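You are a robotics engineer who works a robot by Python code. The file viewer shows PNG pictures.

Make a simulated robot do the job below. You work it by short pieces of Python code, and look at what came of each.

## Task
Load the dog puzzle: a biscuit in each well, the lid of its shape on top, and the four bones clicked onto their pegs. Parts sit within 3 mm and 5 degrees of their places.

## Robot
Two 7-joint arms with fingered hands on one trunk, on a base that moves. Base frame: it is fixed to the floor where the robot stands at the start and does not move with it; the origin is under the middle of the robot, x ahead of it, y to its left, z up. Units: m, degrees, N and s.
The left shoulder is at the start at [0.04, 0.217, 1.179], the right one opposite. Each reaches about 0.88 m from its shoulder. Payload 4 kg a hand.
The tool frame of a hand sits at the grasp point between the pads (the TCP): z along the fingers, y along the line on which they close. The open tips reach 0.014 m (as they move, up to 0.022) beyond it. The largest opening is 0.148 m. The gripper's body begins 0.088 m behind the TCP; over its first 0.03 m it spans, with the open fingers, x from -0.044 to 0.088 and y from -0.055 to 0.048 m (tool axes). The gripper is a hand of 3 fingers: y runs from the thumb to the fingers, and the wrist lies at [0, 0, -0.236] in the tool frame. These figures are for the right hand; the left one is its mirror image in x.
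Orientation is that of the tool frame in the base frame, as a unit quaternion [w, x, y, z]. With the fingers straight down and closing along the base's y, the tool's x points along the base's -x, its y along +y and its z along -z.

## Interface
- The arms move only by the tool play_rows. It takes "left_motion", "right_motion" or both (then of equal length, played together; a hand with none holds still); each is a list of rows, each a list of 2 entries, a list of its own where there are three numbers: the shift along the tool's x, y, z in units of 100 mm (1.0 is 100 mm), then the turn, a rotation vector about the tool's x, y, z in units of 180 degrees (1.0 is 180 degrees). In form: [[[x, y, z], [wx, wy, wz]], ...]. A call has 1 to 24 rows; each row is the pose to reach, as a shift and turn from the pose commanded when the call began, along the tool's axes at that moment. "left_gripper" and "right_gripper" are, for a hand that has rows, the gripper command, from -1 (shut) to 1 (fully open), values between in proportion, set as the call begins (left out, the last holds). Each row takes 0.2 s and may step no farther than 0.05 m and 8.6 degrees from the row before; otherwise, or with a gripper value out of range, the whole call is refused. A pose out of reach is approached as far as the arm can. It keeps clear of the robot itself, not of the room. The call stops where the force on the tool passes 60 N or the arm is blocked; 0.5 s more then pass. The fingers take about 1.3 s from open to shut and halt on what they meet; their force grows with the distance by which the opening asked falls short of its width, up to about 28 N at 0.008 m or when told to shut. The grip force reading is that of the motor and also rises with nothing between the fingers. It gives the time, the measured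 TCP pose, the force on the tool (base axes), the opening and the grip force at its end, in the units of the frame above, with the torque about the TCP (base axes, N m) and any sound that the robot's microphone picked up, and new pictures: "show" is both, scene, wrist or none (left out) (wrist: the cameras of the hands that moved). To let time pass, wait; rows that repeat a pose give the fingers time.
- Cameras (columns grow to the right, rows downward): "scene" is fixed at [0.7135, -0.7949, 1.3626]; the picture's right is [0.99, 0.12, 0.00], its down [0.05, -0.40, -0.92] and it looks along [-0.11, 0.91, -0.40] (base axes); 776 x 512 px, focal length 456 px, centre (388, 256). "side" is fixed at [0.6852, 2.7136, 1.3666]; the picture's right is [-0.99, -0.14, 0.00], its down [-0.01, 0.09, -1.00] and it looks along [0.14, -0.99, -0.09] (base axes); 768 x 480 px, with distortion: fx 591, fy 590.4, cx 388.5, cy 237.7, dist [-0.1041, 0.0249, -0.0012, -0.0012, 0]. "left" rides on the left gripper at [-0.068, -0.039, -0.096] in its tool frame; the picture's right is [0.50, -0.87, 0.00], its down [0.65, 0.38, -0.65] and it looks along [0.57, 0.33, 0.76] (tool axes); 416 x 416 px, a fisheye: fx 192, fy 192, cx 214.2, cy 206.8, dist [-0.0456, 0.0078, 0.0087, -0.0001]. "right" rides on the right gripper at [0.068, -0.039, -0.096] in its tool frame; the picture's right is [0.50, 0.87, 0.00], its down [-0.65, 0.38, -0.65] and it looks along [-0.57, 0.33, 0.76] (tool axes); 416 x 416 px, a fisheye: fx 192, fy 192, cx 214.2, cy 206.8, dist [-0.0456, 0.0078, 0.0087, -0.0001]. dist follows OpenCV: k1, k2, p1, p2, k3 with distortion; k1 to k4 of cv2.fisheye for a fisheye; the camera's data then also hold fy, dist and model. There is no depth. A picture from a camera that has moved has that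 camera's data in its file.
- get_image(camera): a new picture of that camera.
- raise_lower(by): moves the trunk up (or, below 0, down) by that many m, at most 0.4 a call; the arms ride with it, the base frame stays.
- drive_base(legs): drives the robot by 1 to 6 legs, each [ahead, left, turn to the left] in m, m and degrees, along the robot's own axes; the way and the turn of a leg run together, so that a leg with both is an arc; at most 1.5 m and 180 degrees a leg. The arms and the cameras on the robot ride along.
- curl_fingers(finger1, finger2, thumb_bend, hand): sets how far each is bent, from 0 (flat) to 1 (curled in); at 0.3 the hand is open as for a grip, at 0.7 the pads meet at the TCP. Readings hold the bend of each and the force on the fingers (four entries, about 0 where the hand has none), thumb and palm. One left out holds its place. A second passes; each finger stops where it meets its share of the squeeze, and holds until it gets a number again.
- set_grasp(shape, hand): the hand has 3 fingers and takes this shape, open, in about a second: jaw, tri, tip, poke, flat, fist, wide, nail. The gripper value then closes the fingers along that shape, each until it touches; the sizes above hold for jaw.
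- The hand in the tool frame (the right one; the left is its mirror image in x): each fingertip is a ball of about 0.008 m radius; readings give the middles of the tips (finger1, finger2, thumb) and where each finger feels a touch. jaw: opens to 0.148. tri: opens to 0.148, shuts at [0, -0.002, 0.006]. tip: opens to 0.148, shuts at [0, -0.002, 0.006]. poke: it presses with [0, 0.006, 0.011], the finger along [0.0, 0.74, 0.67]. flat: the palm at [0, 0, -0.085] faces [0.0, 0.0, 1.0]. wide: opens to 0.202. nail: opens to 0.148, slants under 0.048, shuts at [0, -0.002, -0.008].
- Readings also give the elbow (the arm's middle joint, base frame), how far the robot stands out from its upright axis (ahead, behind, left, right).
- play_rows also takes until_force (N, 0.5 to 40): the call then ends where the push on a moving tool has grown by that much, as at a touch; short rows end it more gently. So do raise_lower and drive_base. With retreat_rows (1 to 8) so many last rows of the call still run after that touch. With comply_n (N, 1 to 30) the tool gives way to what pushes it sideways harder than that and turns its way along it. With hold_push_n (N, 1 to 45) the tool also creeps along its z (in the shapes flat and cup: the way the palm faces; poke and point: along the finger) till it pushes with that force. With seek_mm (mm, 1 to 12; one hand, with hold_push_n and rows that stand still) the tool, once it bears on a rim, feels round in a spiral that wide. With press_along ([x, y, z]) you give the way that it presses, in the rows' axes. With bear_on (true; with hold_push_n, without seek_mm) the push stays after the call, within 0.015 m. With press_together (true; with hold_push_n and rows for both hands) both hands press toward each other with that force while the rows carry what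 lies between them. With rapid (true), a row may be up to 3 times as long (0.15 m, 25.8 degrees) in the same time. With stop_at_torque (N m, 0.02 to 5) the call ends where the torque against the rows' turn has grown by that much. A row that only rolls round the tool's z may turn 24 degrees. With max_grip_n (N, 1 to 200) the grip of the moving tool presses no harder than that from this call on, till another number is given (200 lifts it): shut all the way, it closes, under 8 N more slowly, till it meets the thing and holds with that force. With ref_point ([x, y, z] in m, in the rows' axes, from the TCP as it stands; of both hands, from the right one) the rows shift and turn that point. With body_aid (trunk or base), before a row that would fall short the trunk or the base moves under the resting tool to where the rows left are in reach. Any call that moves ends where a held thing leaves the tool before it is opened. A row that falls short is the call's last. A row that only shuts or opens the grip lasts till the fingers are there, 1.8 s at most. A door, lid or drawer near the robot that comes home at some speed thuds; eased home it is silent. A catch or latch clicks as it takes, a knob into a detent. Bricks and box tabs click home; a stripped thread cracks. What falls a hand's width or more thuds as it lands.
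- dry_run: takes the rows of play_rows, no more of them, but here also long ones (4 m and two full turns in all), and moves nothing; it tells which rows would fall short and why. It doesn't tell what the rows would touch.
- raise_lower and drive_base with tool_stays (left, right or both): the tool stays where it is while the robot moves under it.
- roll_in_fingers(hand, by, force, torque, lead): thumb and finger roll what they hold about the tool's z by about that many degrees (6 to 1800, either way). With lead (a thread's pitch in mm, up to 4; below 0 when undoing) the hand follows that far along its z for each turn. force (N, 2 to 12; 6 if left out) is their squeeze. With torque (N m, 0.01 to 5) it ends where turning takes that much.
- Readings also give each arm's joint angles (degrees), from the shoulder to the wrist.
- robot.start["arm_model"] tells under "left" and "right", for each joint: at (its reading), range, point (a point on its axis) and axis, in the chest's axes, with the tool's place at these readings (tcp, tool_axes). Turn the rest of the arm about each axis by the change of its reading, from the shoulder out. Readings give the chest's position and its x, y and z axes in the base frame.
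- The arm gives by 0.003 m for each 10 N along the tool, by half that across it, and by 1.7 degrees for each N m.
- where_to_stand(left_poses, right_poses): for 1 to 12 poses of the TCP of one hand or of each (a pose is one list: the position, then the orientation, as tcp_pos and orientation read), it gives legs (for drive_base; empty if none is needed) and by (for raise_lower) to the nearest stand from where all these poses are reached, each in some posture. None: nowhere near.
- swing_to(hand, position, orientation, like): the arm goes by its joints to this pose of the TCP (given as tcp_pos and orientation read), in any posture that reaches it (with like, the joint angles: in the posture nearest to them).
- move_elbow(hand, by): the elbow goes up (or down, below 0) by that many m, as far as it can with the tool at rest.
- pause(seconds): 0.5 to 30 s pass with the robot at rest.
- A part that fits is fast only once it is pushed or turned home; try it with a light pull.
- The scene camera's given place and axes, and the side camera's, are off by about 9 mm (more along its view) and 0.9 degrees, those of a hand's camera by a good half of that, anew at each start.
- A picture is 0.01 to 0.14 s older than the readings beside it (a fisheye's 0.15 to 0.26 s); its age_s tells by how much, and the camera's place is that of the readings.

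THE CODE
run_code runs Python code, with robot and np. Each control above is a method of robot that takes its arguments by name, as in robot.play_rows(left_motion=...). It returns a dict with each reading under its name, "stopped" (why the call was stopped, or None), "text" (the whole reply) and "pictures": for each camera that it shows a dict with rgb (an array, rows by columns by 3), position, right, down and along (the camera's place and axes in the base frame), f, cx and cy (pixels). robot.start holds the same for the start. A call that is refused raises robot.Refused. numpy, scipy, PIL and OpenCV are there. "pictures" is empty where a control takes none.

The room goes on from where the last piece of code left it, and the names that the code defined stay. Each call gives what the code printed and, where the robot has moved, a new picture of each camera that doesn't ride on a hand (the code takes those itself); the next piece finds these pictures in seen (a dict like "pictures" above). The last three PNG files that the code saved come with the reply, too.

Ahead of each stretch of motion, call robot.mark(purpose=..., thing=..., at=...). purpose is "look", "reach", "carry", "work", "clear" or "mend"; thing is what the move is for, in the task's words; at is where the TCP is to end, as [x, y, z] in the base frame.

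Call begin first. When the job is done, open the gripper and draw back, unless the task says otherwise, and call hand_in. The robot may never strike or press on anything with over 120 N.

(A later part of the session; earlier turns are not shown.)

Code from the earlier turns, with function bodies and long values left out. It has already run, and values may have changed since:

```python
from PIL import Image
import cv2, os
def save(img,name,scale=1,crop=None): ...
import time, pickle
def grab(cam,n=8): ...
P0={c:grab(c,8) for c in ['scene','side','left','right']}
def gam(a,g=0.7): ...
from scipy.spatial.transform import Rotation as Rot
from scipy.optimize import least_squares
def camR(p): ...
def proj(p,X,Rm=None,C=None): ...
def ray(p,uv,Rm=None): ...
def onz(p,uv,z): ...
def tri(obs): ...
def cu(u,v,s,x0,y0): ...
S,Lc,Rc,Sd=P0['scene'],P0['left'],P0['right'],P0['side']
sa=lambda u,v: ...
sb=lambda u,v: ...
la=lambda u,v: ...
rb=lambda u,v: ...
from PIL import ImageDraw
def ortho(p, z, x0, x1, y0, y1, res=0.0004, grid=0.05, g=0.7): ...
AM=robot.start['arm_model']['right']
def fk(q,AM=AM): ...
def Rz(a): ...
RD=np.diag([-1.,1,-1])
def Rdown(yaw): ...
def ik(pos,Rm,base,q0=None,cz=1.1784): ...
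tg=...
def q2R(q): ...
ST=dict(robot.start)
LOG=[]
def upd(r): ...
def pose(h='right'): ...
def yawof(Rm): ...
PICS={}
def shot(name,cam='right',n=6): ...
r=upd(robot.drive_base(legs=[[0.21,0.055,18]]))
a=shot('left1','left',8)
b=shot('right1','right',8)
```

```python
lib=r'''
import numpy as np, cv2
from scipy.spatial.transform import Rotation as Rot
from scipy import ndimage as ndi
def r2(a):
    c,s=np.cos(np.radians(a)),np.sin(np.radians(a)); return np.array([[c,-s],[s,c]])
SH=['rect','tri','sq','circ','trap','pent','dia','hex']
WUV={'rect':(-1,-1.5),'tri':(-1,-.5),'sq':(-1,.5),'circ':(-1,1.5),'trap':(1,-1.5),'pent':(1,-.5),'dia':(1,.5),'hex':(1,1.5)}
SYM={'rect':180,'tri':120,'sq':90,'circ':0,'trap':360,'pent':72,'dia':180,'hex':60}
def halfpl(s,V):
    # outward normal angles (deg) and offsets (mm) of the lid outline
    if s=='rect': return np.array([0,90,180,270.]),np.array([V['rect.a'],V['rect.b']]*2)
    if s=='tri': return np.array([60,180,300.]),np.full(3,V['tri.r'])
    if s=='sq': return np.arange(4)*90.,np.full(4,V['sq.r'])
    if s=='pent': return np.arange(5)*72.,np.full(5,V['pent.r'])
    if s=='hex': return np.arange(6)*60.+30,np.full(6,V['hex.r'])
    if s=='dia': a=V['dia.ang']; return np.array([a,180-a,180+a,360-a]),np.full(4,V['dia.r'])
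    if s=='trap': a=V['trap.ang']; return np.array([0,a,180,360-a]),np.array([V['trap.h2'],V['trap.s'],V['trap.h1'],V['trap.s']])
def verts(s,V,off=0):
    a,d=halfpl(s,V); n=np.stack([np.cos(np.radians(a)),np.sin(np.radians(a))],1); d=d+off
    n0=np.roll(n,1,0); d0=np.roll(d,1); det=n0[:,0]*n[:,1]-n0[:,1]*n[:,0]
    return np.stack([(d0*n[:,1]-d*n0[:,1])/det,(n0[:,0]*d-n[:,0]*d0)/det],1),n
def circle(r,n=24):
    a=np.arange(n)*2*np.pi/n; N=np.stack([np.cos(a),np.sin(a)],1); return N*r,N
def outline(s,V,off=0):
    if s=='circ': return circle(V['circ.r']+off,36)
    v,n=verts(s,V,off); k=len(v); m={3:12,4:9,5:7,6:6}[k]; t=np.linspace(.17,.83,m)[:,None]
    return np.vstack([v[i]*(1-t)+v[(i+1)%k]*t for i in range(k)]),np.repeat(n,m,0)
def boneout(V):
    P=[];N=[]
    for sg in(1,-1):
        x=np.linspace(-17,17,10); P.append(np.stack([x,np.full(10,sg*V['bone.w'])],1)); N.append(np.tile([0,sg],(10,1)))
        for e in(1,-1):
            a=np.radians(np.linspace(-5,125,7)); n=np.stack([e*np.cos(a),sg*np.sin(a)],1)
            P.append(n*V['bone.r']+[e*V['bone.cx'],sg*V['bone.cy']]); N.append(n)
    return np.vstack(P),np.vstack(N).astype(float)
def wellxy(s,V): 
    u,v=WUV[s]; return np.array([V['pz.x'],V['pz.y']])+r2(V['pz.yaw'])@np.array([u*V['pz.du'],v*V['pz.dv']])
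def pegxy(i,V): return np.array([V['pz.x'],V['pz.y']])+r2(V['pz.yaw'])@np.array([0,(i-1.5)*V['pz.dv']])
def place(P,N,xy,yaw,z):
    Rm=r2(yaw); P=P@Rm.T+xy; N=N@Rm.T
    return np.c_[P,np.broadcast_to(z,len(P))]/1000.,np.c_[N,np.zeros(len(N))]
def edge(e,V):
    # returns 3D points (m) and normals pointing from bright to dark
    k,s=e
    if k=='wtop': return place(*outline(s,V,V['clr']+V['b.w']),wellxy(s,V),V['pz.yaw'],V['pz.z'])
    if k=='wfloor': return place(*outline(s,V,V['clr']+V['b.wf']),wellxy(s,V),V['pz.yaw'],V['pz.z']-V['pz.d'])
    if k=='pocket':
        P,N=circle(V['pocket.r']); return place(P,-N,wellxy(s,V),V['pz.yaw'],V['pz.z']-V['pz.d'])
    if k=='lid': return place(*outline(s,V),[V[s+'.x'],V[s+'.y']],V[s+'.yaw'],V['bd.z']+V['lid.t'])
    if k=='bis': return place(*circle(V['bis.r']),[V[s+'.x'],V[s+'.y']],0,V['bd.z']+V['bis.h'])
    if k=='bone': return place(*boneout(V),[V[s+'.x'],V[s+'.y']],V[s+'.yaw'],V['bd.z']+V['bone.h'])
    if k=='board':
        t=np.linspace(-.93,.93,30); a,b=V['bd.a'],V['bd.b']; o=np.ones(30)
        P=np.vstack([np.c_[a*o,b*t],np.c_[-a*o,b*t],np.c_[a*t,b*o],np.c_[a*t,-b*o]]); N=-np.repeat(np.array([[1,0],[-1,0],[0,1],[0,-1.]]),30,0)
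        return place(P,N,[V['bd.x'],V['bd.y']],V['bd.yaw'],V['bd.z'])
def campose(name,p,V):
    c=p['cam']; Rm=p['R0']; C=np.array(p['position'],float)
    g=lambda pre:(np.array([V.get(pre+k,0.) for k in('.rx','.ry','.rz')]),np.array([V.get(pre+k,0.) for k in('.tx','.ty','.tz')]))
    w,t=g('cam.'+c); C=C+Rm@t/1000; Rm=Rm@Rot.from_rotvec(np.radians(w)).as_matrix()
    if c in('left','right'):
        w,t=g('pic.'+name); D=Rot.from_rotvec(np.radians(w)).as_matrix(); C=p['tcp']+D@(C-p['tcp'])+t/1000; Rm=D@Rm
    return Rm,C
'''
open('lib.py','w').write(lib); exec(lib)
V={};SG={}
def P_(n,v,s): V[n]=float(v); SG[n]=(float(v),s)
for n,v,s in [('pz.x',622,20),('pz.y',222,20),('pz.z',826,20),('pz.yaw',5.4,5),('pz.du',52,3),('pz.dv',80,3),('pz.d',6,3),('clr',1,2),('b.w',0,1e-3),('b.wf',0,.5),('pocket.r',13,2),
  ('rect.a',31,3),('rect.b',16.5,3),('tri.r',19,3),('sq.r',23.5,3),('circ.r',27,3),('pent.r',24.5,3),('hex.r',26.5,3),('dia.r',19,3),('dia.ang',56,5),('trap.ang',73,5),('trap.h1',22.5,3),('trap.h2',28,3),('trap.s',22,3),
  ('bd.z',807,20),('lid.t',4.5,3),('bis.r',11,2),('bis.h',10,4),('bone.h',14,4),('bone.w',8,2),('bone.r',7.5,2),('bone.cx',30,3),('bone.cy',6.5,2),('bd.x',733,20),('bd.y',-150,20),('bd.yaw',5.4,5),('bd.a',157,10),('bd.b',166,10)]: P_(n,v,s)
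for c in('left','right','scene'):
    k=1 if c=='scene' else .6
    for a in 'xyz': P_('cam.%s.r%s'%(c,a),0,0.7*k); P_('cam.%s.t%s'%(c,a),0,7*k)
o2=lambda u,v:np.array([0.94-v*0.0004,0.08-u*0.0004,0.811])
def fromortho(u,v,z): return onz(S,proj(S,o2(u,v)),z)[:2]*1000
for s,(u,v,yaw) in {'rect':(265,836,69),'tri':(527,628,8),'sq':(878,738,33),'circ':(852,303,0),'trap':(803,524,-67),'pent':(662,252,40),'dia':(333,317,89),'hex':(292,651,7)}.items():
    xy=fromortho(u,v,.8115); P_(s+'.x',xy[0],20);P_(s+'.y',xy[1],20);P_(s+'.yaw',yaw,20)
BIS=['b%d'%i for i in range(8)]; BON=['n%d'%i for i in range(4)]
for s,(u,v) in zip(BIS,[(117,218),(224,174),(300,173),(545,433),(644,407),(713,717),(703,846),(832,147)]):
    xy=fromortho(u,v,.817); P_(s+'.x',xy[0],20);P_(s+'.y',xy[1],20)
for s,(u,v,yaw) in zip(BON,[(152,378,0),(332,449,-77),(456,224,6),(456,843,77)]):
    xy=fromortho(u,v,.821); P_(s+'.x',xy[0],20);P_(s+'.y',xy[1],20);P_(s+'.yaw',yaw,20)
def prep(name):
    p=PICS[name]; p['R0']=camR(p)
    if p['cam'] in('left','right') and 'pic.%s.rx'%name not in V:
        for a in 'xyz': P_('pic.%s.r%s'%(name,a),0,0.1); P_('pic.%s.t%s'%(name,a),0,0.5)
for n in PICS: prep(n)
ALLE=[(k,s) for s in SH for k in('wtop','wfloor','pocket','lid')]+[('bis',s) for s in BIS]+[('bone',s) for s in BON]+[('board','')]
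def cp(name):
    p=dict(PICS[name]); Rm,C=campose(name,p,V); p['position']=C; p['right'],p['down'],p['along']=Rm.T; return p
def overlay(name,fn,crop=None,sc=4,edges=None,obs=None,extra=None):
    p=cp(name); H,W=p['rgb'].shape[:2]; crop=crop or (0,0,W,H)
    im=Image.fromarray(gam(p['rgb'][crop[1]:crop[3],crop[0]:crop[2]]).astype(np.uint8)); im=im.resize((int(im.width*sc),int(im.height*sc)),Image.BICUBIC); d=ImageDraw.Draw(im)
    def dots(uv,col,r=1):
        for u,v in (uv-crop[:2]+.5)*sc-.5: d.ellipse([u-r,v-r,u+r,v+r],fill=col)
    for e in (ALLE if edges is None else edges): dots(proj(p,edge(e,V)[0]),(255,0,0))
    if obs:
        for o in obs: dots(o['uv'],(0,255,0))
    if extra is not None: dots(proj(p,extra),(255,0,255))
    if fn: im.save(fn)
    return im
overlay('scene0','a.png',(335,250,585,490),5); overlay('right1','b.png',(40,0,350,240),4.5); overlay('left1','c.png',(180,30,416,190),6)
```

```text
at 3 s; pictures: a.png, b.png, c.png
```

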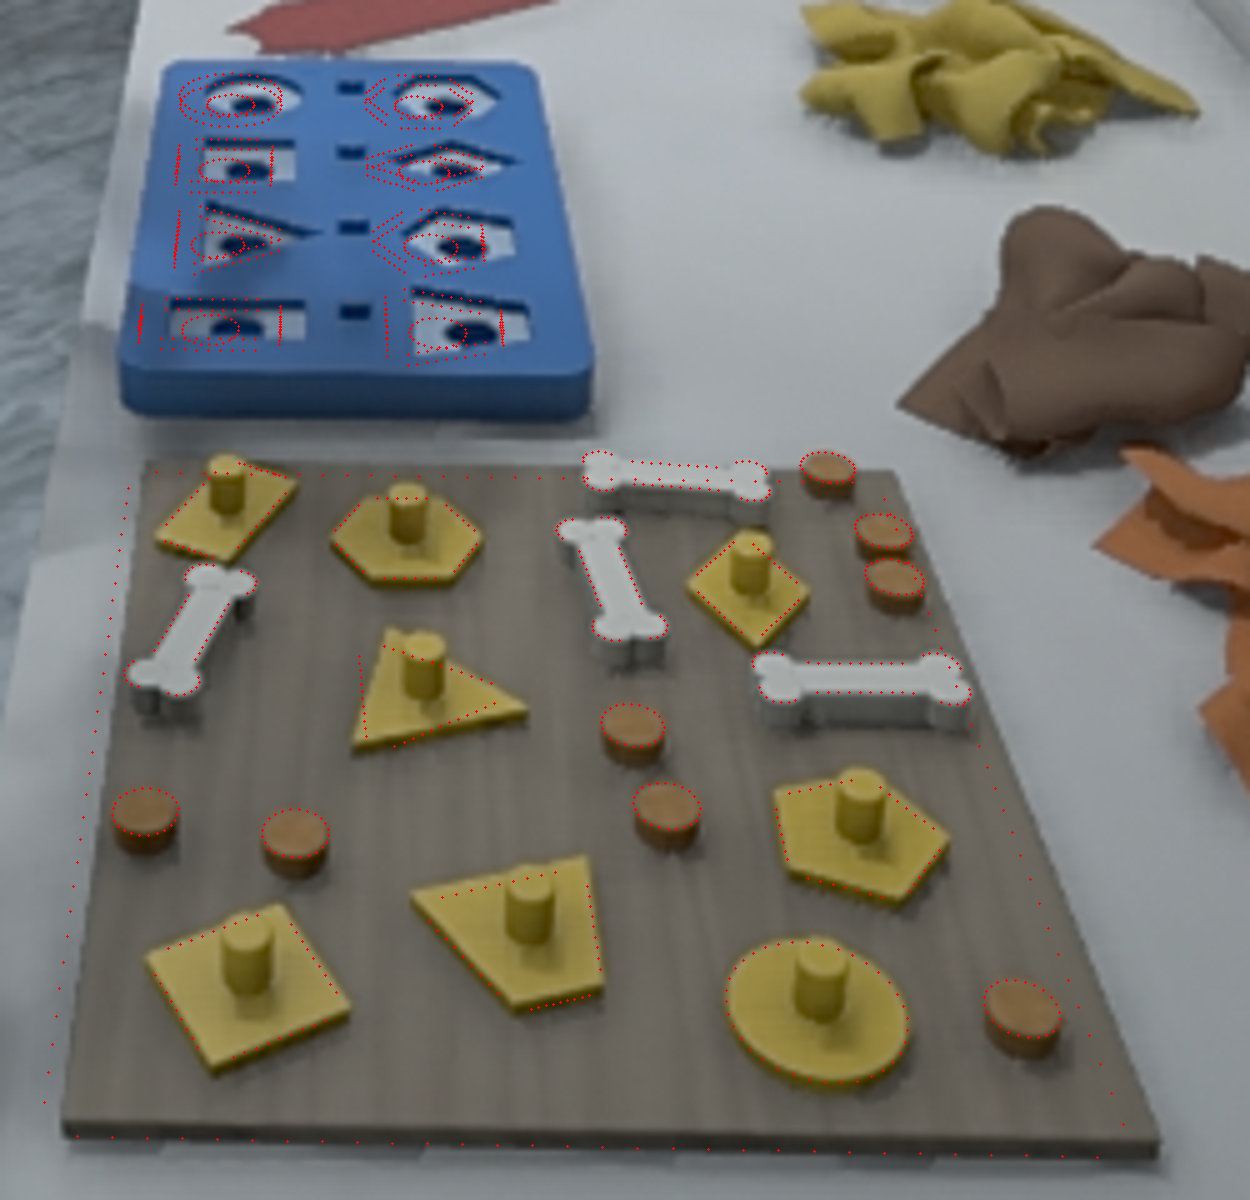

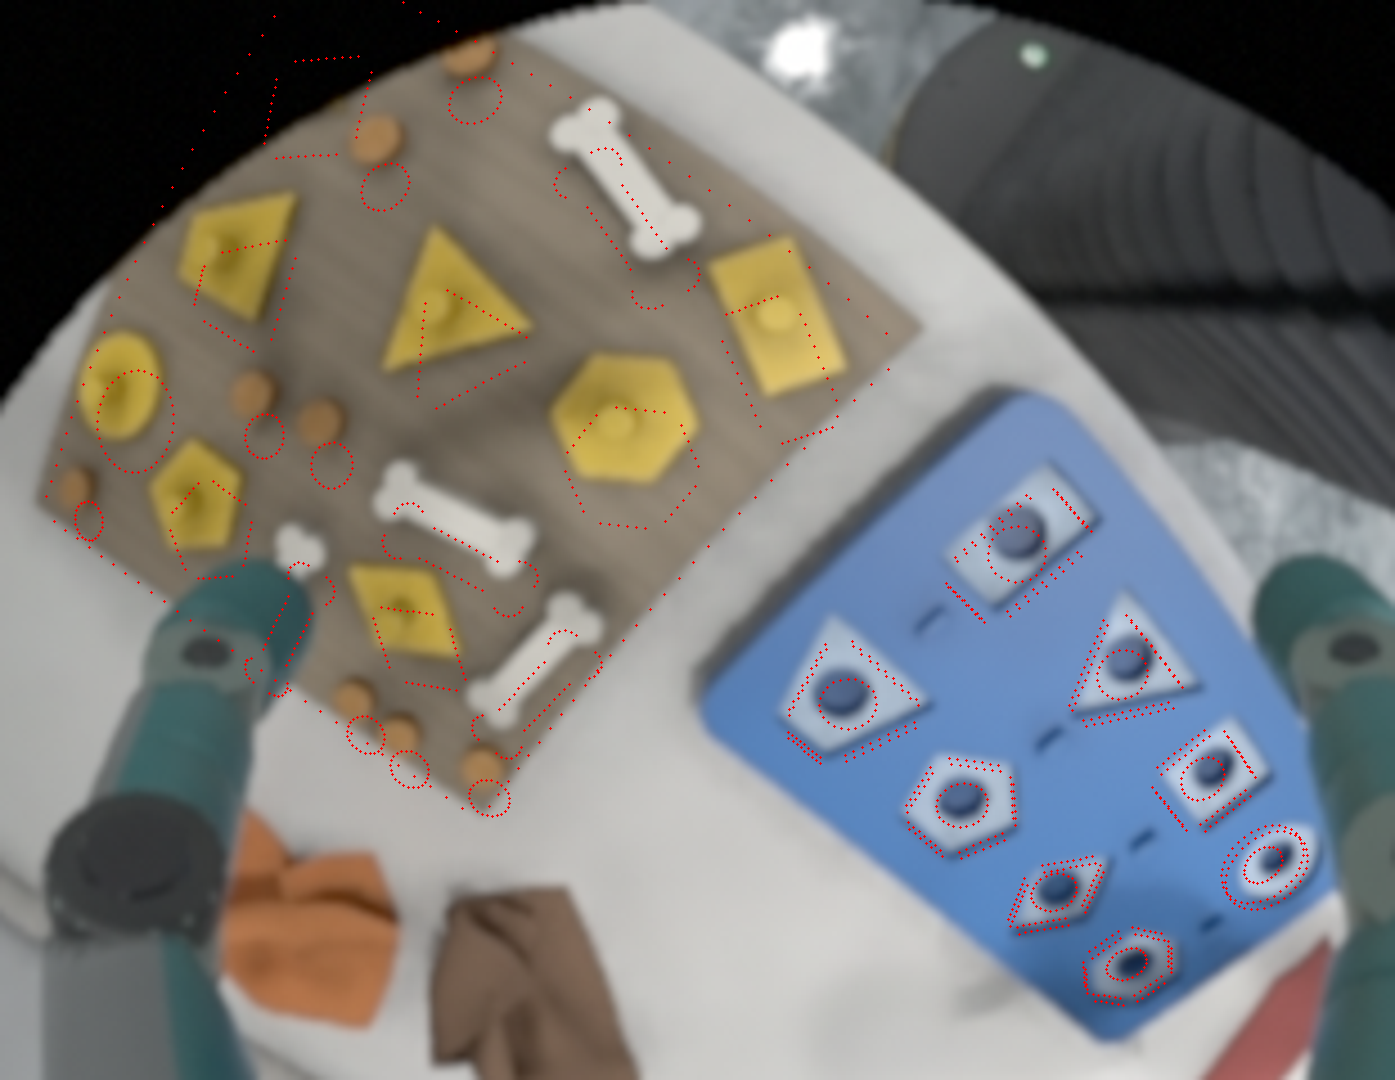

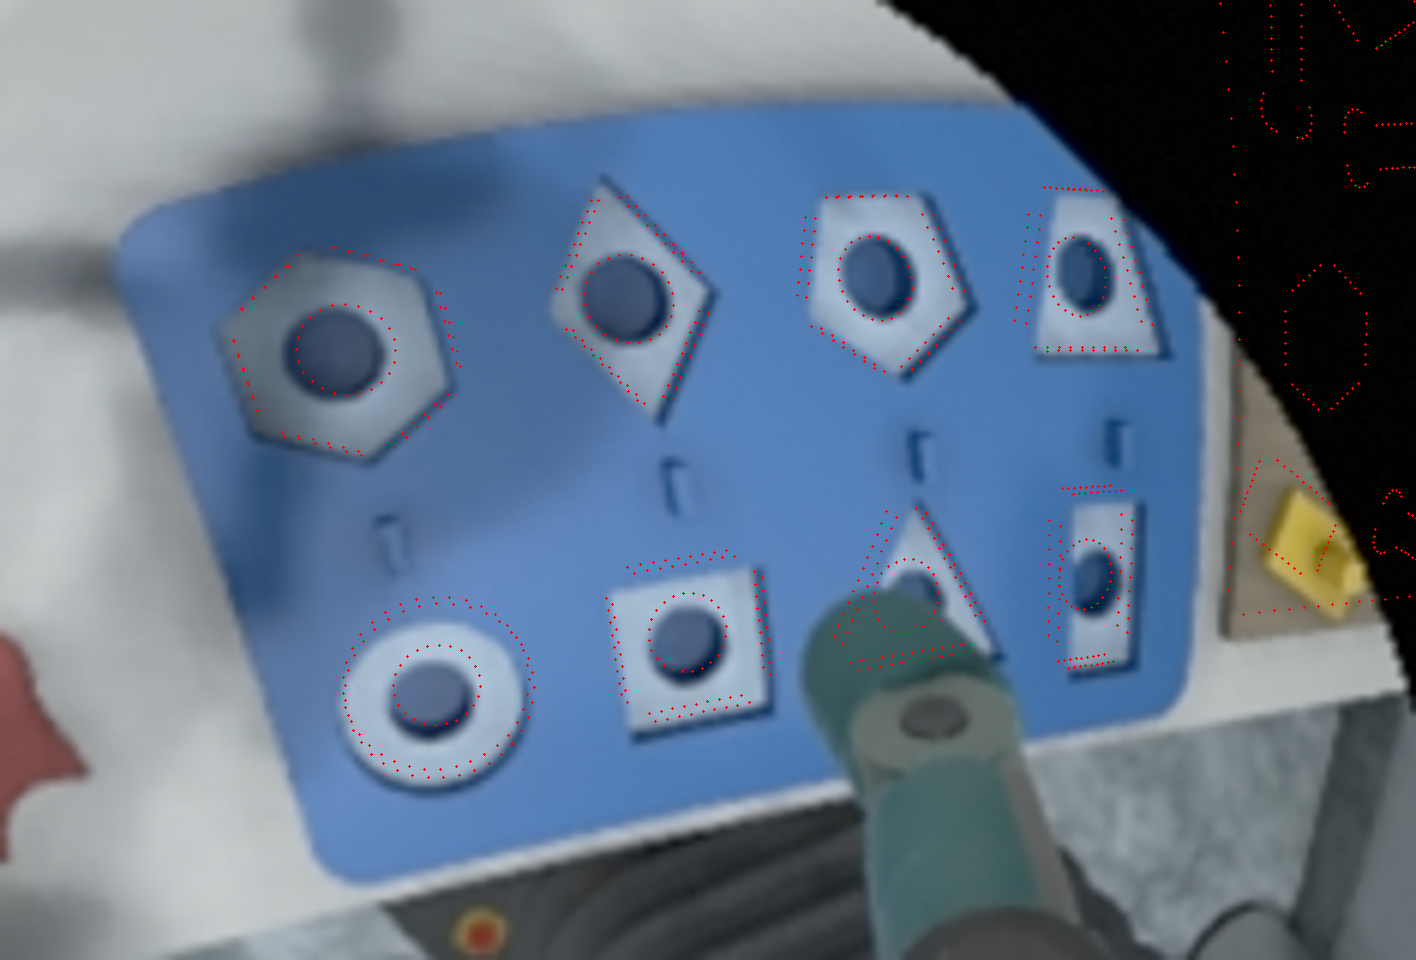

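```python
lib2=r'''
class Rec(dict):
    def __init__(s,d): dict.__init__(s,d); s.used=set()
    def __getitem__(s,k): s.used.add(k); return dict.__getitem__(s,k)
    def get(s,k,d=None):
        if k in s: s.used.add(k)
        return dict.get(s,k,d)
def geom(o,V): return o['fn'](V) if 'fn' in o else edge(o['e'],V)[0][o['idx']]
def resid(o,X,cam):
    d=proj(PICS[o['pic']],X,*cam)-o['uv']
    return (d*o['n']).sum(1)/o['sg'] if 'n' in o else d.ravel()/o['sg']
def solve(obs,free=None,iters=4,extra=(),verbose=True,c=1.5):
    cd={}
    for n in {o['pic'] for o in obs}:
        r=Rec(V); campose(n,PICS[n],r); cd[n]=r.used
    od=[]
    for o in obs: r=Rec(V); geom(o,r); od.append(r.used)
    ed=[]
    for f in extra: r=Rec(V); f(r); ed.append(r.used)
    keys=sorted(set().union(*cd.values(),*od,*ed))
    if free is not None: keys=[k for k in keys if free(k)]
    ix={k:i for i,k in enumerate(keys)}; h=1e-3
    for it in range(iters):
        H=np.diag([1/SG[k][1]**2 for k in keys]); g=np.array([(V[k]-SG[k][0])/SG[k][1]**2 for k in keys])
        cams={n:campose(n,PICS[n],V) for n in cd}; camd={}
        for n in cd:
            for k in cd[n]:
                if k in ix: V[k]+=h; camd[n,k]=campose(n,PICS[n],V); V[k]-=h
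        stat={}
        for o,dep in zip(obs,od):
            n=o['pic']; X=geom(o,V); r=resid(o,X,cams[n]); ks=[k for k in dep|cd[n] if k in ix]; J=np.zeros((len(r),len(ks)))
            for j,k in enumerate(ks):
                Xk=X
                if k in dep: V[k]+=h; Xk=geom(o,V); V[k]-=h
                J[:,j]=(resid(o,Xk,camd.get((n,k),cams[n]))-r)/h
            o['r']=r*o['sg']; w=1/(1+(o['r']/o.get('c',c*.3))**2)
            ii=[ix[k] for k in ks]; H[np.ix_(ii,ii)]+=J.T@(J*w[:,None]); g[ii]+=J.T@(r*w); stat.setdefault(n,[]).append(o['r'])
        for f,dep in zip(extra,ed):
            r=np.atleast_1d(f(V)); ks=[k for k in dep if k in ix]; J=np.zeros((len(r),len(ks)))
            for j,k in enumerate(ks): V[k]+=h; J[:,j]=(np.atleast_1d(f(V))-r)/h; V[k]-=h
            ii=[ix[k] for k in ks]; H[np.ix_(ii,ii)]+=J.T@J; g[ii]+=J.T@r
        dx=-np.linalg.solve(H,g)
        for k,d in zip(keys,dx): V[k]+=d
    sd=dict(zip(keys,np.sqrt(np.diag(np.linalg.inv(H))))); SD.update(sd)
    if verbose: print({n:(len(np.concatenate(v)),round(float(np.median(np.abs(np.concatenate(v))))*1.48,2)) for n,v in stat.items()})
    return sd
def segd(C,D,A,B):
    # distance from rays (C, unit D) to segment AB
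    t=np.linspace(0,1,12)[:,None]; Q=A*(1-t)+B*t-C; al=np.maximum(D@Q.T,0)
    return np.sqrt(np.maximum((Q**2).sum(1)[None]-al**2,0)).min(1)
def fingerfree(p,X,m=0.0):
    C=np.array(p['position']); D=X-C; D/=np.linalg.norm(D,axis=1,keepdims=True); ok=np.ones(len(X),bool)
    for h,((T,Rt),tips) in p['both'].items():
        if p['cam'] in('left','right') and h!=p['cam']: continue
        for tp in tips:
            rr=np.hypot(*tp[:2]); u=np.r_[tp[:2]/rr,0]; k=(0.082-rr)/0.074
            mid=u*(0.066-0.012*k)+[0,0,-0.035]; mid2=u*(rr+(np.hypot(*mid[:2])-rr)*.55)+[0,0,(tp[2]+mid[2])/2]; b=u*0.036+[0,0,-0.095]
            W=lambda a:T+Rt@a
            ok&=(segd(C,D,W(tp),W(mid))>0.0125+m)&(segd(C,D,W(mid),W(b))>0.016+m)
        if p['cam'] not in('left','right'): ok&=segd(C,D,T+Rt@[0,0,-.1],T+Rt@[0,0,-.3])>0.075
    return ok
def cylfree(p,X,xy,z0,z1,r):
    C=np.array(p['position']); ok=np.ones(len(X),bool)
    for z in np.linspace(z0,z1,8):
        Q=C+(X-C)*((z/1000-C[2])/(X[:,2]-C[2]))[:,None]; ok&=np.hypot(*(Q[:,:2]*1000-xy).T)>r
    return ok
def measure(name,e,w=2.5,mask=None,ch=None,gmin=None,sg=0.6):
    p=cp(name); X,N=edge(e,V); uv=proj(p,X); C=p['position']
    T=np.cross([0,0,1.],N); t=proj(p,X+T*1e-4)-uv; n=np.c_[t[:,1],-t[:,0]]; n/=np.linalg.norm(n,axis=1,keepdims=True)
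    n*=np.sign((n*(proj(p,X+N*1e-4)-uv)).sum(1))[:,None]
    H,W=p['rgb'].shape[:2]; ok=(uv[:,0]>5)&(uv[:,0]<W-6)&(uv[:,1]>5)&(uv[:,1]<H-6)&((X-C)@p['along']>0.02)
    if p.get('model')=='fisheye': ok&=np.hypot(uv[:,0]-p['cx'],uv[:,1]-p['cy'])<201
    ok&=fingerfree(p,X); k,s=e; D=X-C; D/=np.linalg.norm(D,axis=1,keepdims=True); face=(D*N).sum(1)
    mmpx=np.linalg.norm(X-C,axis=1).mean()*1000/p['f']
    if k=='wtop': ok&=face<-0.03
    if k=='wfloor': ok&=face>0.03
    if k in('wfloor','pocket'):
        Q=C+(X-C)*((V['pz.z']/1000-C[2])/(X[:,2]-C[2]))[:,None]; q=(Q[:,:2]*1000-wellxy(s,V))@r2(V['pz.yaw'])
        if s=='circ': dd=np.hypot(*q.T)-V['circ.r']
        else: a,d=halfpl(s,V); dd=(q@np.array([np.cos(np.radians(a)),np.sin(np.radians(a))])-d).max(1)
        ok&=dd-V['clr']<(-2.5*mmpx if k=='pocket' else 0)
    if k=='lid': z=V['bd.z']+V['lid.t']; ok&=cylfree(p,X,[V[s+'.x'],V[s+'.y']],z,z+21,8+2.5*mmpx)
    if k=='board': ok&=face>0
    if mask is not None: ok&=mask(p,X)
    if ok.sum()<3: return None
    img=PICS[name]['rgb']; F=img@np.array(ch if ch is not None else [.7,.3,0.],np.float32)
    s_=np.arange(-w-1,w+1.01,.25); tt=np.c_[-n[:,1],n[:,0]]
    prof=0
    for dt in(-.7,0,.7):
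        Q=(uv[:,None]+s_[None,:,None]*n[:,None]+dt*tt[:,None]).astype(np.float32); prof=prof+ndi.map_coordinates(F,[Q[...,1],Q[...,0]],order=3,mode='nearest')/3
    G=-ndi.gaussian_filter1d(prof,2.0,axis=1,order=1,mode='nearest')*4
    j=G[:,4:-4].argmax(1)+4; I=np.arange(len(X)); g0,g1,g2=G[I,j-1],G[I,j],G[I,j+1]
    ok&=(g1>=g0)&(g1>=g2)&(g1>(gmin or (3 if k=='bis' else 5))); off=s_[j]+.25*.5*(g0-g2)/(g0-2*g1+g2-1e-9)
    if ok.sum()<3: return None
    return dict(pic=name,e=e,idx=np.where(ok)[0],uv=(uv+off[:,None]*n)[ok],n=n[ok],sg=sg*(1.7 if k in('bis','board') else 1))
def show(pre,sd=True): print('  '.join('%s %.2f'%(k,V[k])+('(%.2f)'%SD.get(k,np.nan) if sd else '') for k in V if any(k.startswith(a) for a in pre)))
'''
SD={}
open('lib2.py','w').write(lib2); exec(lib2)
def pt(pic,uv,fn): return dict(pic=pic,uv=np.array([uv]),fn=lambda V:np.array([fn(V)])/1000.,sg=1.0,c=50)
pk=lambda s:(lambda V:[*wellxy(s,V),V['pz.z']-V['pz.d']])
bs=lambda s:(lambda V:[V[s+'.x'],V[s+'.y'],V['bd.z']+V['bis.h']])
bn=lambda s:(lambda V:[V[s+'.x'],V[s+'.y'],V['bd.z']+V['bone.h']])
ld=lambda s:(lambda V:[V[s+'.x'],V[s+'.y'],V['bd.z']+V['lid.t']])
bc=lambda a,b:(lambda V:[*(np.array([V['bd.x'],V['bd.y']])+r2(V['bd.yaw'])@[a*V['bd.a'],b*V['bd.b']]),V['bd.z']])
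r1=lambda u,v:cu(u,v,4.5,40,0); l1=lambda u,v:cu(u,v,6,180,30)
O=[]
for s,uv in zip(SH,[(338,592),(350,440),(358,307),(365,190),(760,599),(743,446),(728,308),(715,193)]): O.append(pt('scene0',sb(*uv),pk(s)))
for s,uv in zip(SH,[(921,291),(709,433),(526,587),(386,728),(711,57),(505,217),(339,387),(216,550)]): O.append(pt('left0',la(*uv),pk(s)))
for s,uv in zip(SH,[(1095,580),None,(687,645),(431,700),(1085,275),(877,278),(623,299),(334,352)]):
    if uv: O.append(pt('left1',l1(*uv),pk(s)))
for s,uv in zip(SH,[(1018,535),(1130,657),(1214,767),(1277,860),(843,693),(961,798),(1059,890),(1134,964)]): O.append(pt('right1',r1(*uv),pk(s)))
for s,uv in zip(SH,[(1088,541),(1213,583),(1310,618),None,(961,675),(1083,705),None,(1274,752)]):
    if uv: O.append(pt('right0',rb(*uv),pk(s)))
for s,uv in zip(BIS,[(828,94),(884,158),(896,204),(632,350),(667,431),(295,457),(145,432),(1022,631)]): O.append(pt('scene0',sa(*uv),bs(s)))
for s,uv in zip(BIS,[(481,770),(398,738),(352,698),(320,422),(251,395),(376,138),None,(74,488)]):
    if uv: O.append(pt('right1',r1(*uv),bs(s)))
for s,uv in zip(BIS,[None,None,None,(432,580),(349,563),(371,359),(426,268),None]):
    if uv: O.append(pt('right0',rb(*uv),bs(s)))
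for s,a,b in [('n0',(677,100),(536,661)),('n1',(611,203),(454,520)),('n3',(193,254),(626,178))]: O+=[pt('scene0',sa(*a),bn(s)),pt('right1',r1(*b),bn(s))]
O.append(pt('scene0',sa(862,303),bn('n2')))
for s in SH: O.append(pt('scene0',proj(S,np.array(ld(s)(V))/1000),ld(s)))
O+=[pt('right1',r1(624,417),ld('hex')),pt('right1',r1(778,316),ld('rect')),pt('right0',rb(246,281),ld('sq'))]
O+=[pt('scene0',sa(63,747),bc(-1,-1)),pt('scene0',sa(147,87),bc(-1,1)),pt('scene0',sa(1160,765),bc(1,-1)),pt('scene0',sa(892,96),bc(1,1)),pt('right0',rb(177,128),bc(-1,-1)),pt('right0',rb(958,412),bc(-1,1)),pt('right0',rb(122,618),bc(1,-1)),
    pt('right1',r1(922,327),bc(-1,1)),pt('right1',r1(484,812),bc(1,1)),pt('right1',r1(36,500),bc(1,-1)),pt('left0',la(1211,259),bc(-1,1))]
solve(O,iters=6,free=lambda k:k not in('pz.d','lid.t','bis.h','bone.h'))
show(['cam','pz','bd'])
V['tri.yaw']=V['tri.yaw']; 
overlay('scene0','a.png',(335,250,585,490),5); overlay('right1','b.png',(40,0,350,240),4.5)
```

```text
{'scene0': (64, 0.23), 'left0': (18, 0.3), 'left1': (14, 0.26), 'right1': (46, 0.31), 'right0': (28, 0.4)}
pz.x 623.20(2.32)  pz.y 224.47(2.22)  pz.z 828.32(3.18)  pz.yaw 5.87(0.26)  pz.du 53.74(0.41)  pz.dv 81.66(0.46)  pz.d 6.00(nan)  bd.z 811.53(3.10)  bd.x 730.78(2.62)  bd.y -147.45(2.55)  bd.yaw 5.90(0.27)  bd.a 157.67(0.97)  bd.b 168.14(0.99)  cam.left.rx 0.09(0.35)  cam.left.tx -1.21(2.52)  cam.left.ry -0.07(0.25)  cam.left.ty 0.94(2.79)  cam.left.rz -0.32(0.25)  cam.left.tz -2.30(2.92)  cam.right.rx -0.12(0.25)  cam.right.tx 2.24(2.62)  cam.right.ry -0.21(0.23)  cam.right.ty 6.23(2.79)  cam.right.rz -0.16(0.22)  cam.right.tz 8.61(2.67)  cam.scene.rx 0.33(0.23)  cam.scene.tx -1.89(4.46)  cam.scene.ry -0.54(0.23)  cam.scene.ty 3.59(4.60)  cam.scene.rz -0.13(0.26)  cam.scene.tz -6.71(4.64)
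at 3 s; pictures: a.png, b.png
```

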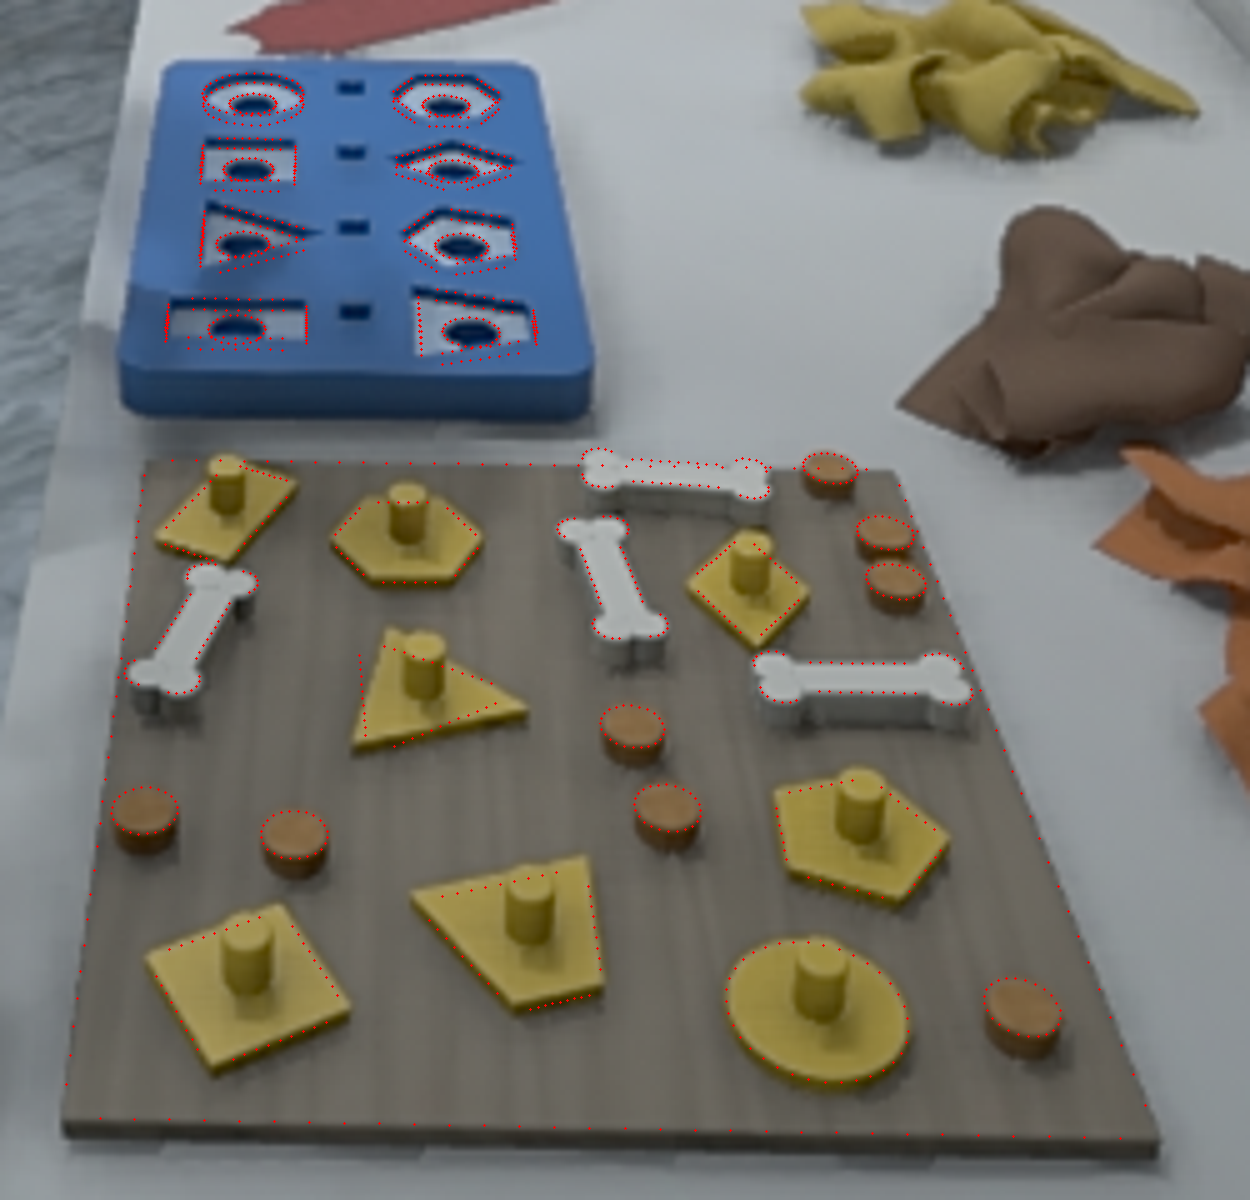

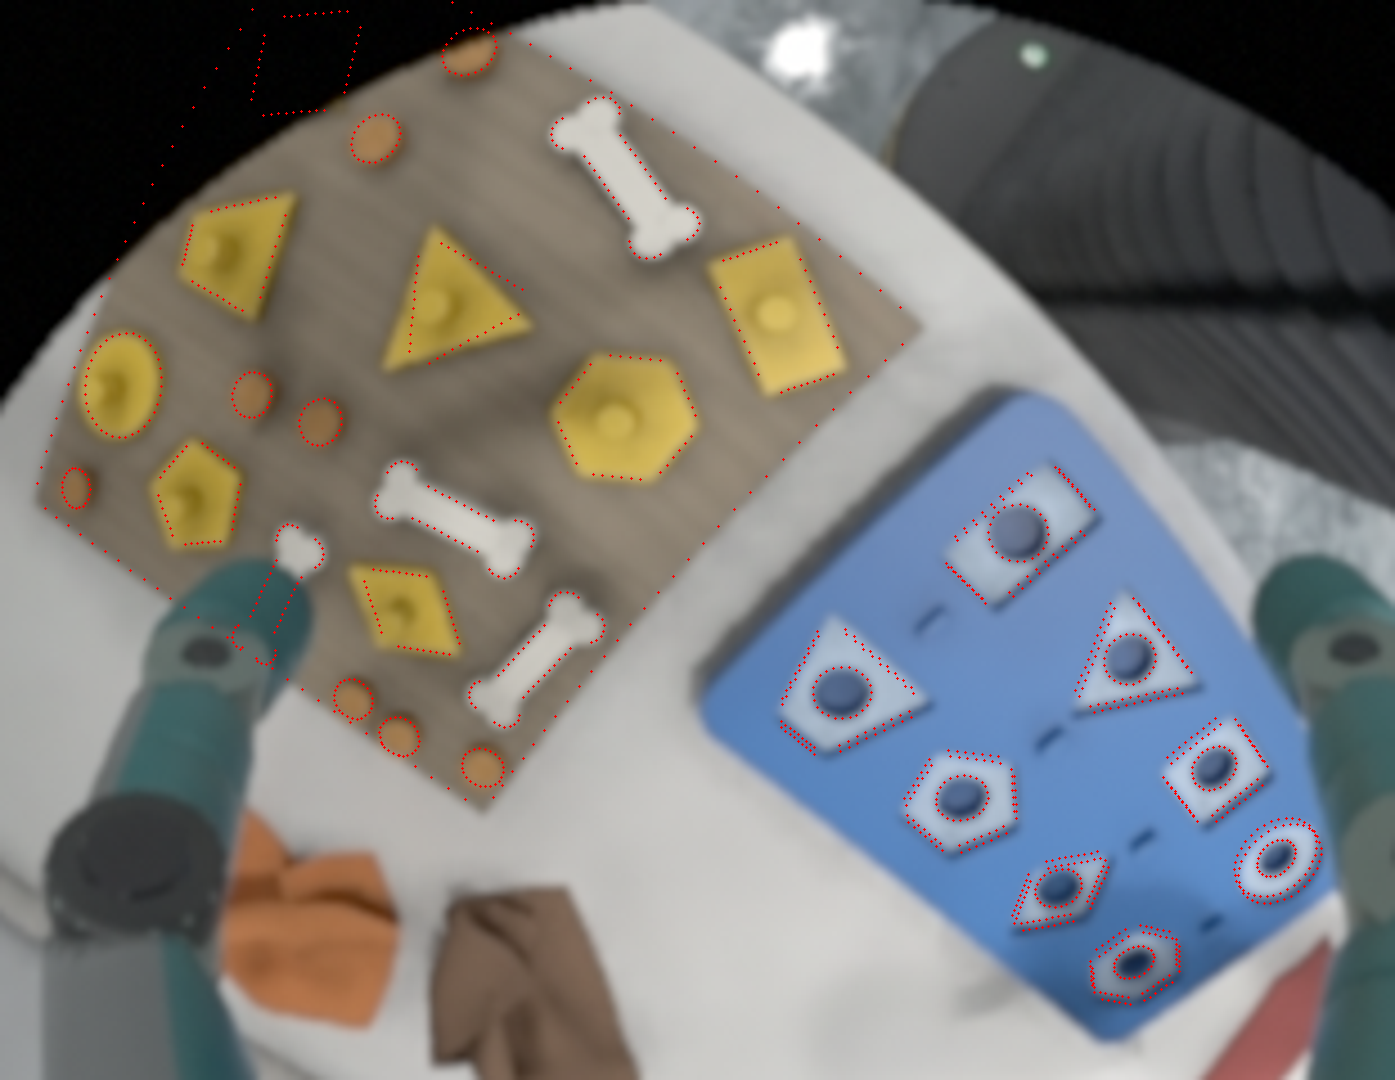

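```python
P_('tri.yaw',-4,20)
for k in V:
    if k.startswith(('cam.','pic.')): pass
    elif k.split('.')[-1] in('x','y','z','yaw'): SG[k]=(V[k],SG[k][1])
base_pics=['scene0','left0','left1','right0','right1']
def meas_all(pics,edges,w):
    return [o for n in pics for e in edges for o in [measure(n,e,w)] if o]
t=time.time()
for w in(2.5,2,1.5):
    OB=meas_all(base_pics,ALLE,w); solve(OB,iters=3)
print(time.time()-t)
show(['cam']);show(['pz','bd','clr','b.','pocket','lid','bis','bone']);show(SH);show(BIS+BON)
overlay('scene0','a.png',(335,325,585,490),6,obs=[o for o in OB if o['pic']=='scene0'],edges=[]); overlay('right1','b.png',(40,0,350,240),4.5,obs=[o for o in OB if o['pic']=='right1'],edges=[])
```

```text
{'scene0': (946, 0.2), 'left0': (396, 0.21), 'left1': (418, 0.18), 'right0': (746, 0.25), 'right1': (872, 0.15)}
{'scene0': (953, 0.2), 'left0': (408, 0.2), 'left1': (410, 0.19), 'right0': (735, 0.24), 'right1': (866, 0.15)}
{'scene0': (945, 0.2), 'left0': (408, 0.21), 'left1': (407, 0.19), 'right0': (736, 0.24), 'right1': (864, 0.15)}
15.936131238937378
cam.left.rx 0.18(0.14)  cam.left.tx 1.62(1.93)  cam.left.ry -0.25(0.12)  cam.left.ty 1.06(2.39)  cam.left.rz -0.27(0.13)  cam.left.tz 0.35(2.44)  cam.right.rx 0.14(0.10)  cam.right.tx 3.02(2.21)  cam.right.ry -0.21(0.13)  cam.right.ty 5.91(2.37)  cam.right.rz -0.07(0.13)  cam.right.tz 7.57(2.44)  cam.scene.rx 0.15(0.06)  cam.scene.tx -5.35(3.41)  cam.scene.ry -0.49(0.13)  cam.scene.ty 0.28(2.91)  cam.scene.rz -0.11(0.08)  cam.scene.tz -10.38(3.71)
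pz.x 621.02(1.95)  pz.y 222.99(1.86)  pz.z 827.89(2.86)  pz.yaw 5.78(0.14)  pz.du 53.68(0.15)  pz.dv 81.68(0.23)  pz.d 5.87(0.28)  clr 0.27(0.15)  b.w 0.00(0.00)  b.wf -0.12(0.16)  pocket.r 12.88(0.07)  bd.z 812.56(3.44)  lid.t 6.33(1.98)  bis.r 10.29(0.13)  bis.h 10.16(1.99)  bone.h 12.84(1.98)  bone.w 8.37(0.11)  bone.r 7.85(0.31)  bone.cx 29.74(0.25)  bone.cy 5.79(0.35)  bd.x 721.53(9.17)  bd.y -143.03(9.15)  bd.yaw 5.91(0.34)  bd.a 159.18(8.96)  bd.b 167.34(8.96)
rect.a 30.81(0.16)  rect.b 17.03(0.14)  tri.r 19.59(0.12)  sq.r 23.98(0.13)  circ.r 26.80(0.18)  pent.r 25.22(0.13)  hex.r 26.70(0.13)  dia.r 20.11(0.16)  dia.ang 56.36(0.63)  trap.ang 73.12(0.66)  trap.h1 26.01(0.24)  trap.h2 26.27(0.32)  trap.s 22.08(0.19)  rect.x 594.22(2.08)  rect.y -37.75(2.07)  rect.yaw 68.96(0.66)  tri.x 680.52(2.30)  tri.y -140.37(2.30)  tri.yaw -6.49(0.61)  sq.x 635.40(2.41)  sq.y -281.74(2.46)  sq.yaw 34.63(0.94)  circ.x 808.38(2.66)  circ.y -270.19(2.64)  circ.yaw 1.31(11.53)  trap.x 720.63(2.49)  trap.y -250.80(2.51)  trap.yaw -67.44(0.76)  pent.x 828.57(2.61)  pent.y -193.11(2.56)  pent.yaw 38.55(1.23)  dia.x 801.25(2.44)  dia.y -64.21(2.37)  dia.yaw 91.79(0.85)  hex.x 668.22(2.19)  hex.y -48.09(2.16)  hex.yaw 7.67(1.21)
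b0.x 839.24(2.53)  b0.y 16.94(2.43)  b1.x 856.80(2.57)  b1.y -26.52(2.47)  b2.x 857.65(2.59)  b2.y -56.20(2.51)  b3.x 755.45(2.47)  b3.y -153.77(2.44)  b4.x 765.79(2.52)  b4.y -192.99(2.51)  b5.x 643.11(2.37)  b5.y -221.22(2.41)  b6.x 591.69(2.31)  b6.y -217.02(2.36)  b7.x 869.37(2.80)  b7.y -266.24(2.75)  n0.x 775.53(2.34)  n0.y -1.16(2.25)  n0.yaw -0.49(0.53)  n1.x 748.19(2.34)  n1.y -72.95(2.29)  n1.yaw -76.34(0.43)  n2.x 837.04(2.57)  n2.y -121.49(2.48)  n2.yaw 6.62(0.64)  n3.x 593.85(2.16)  n3.y -122.99(2.18)  n3.yaw 78.40(0.37)
at 3 s; pictures: a.png, b.png
```

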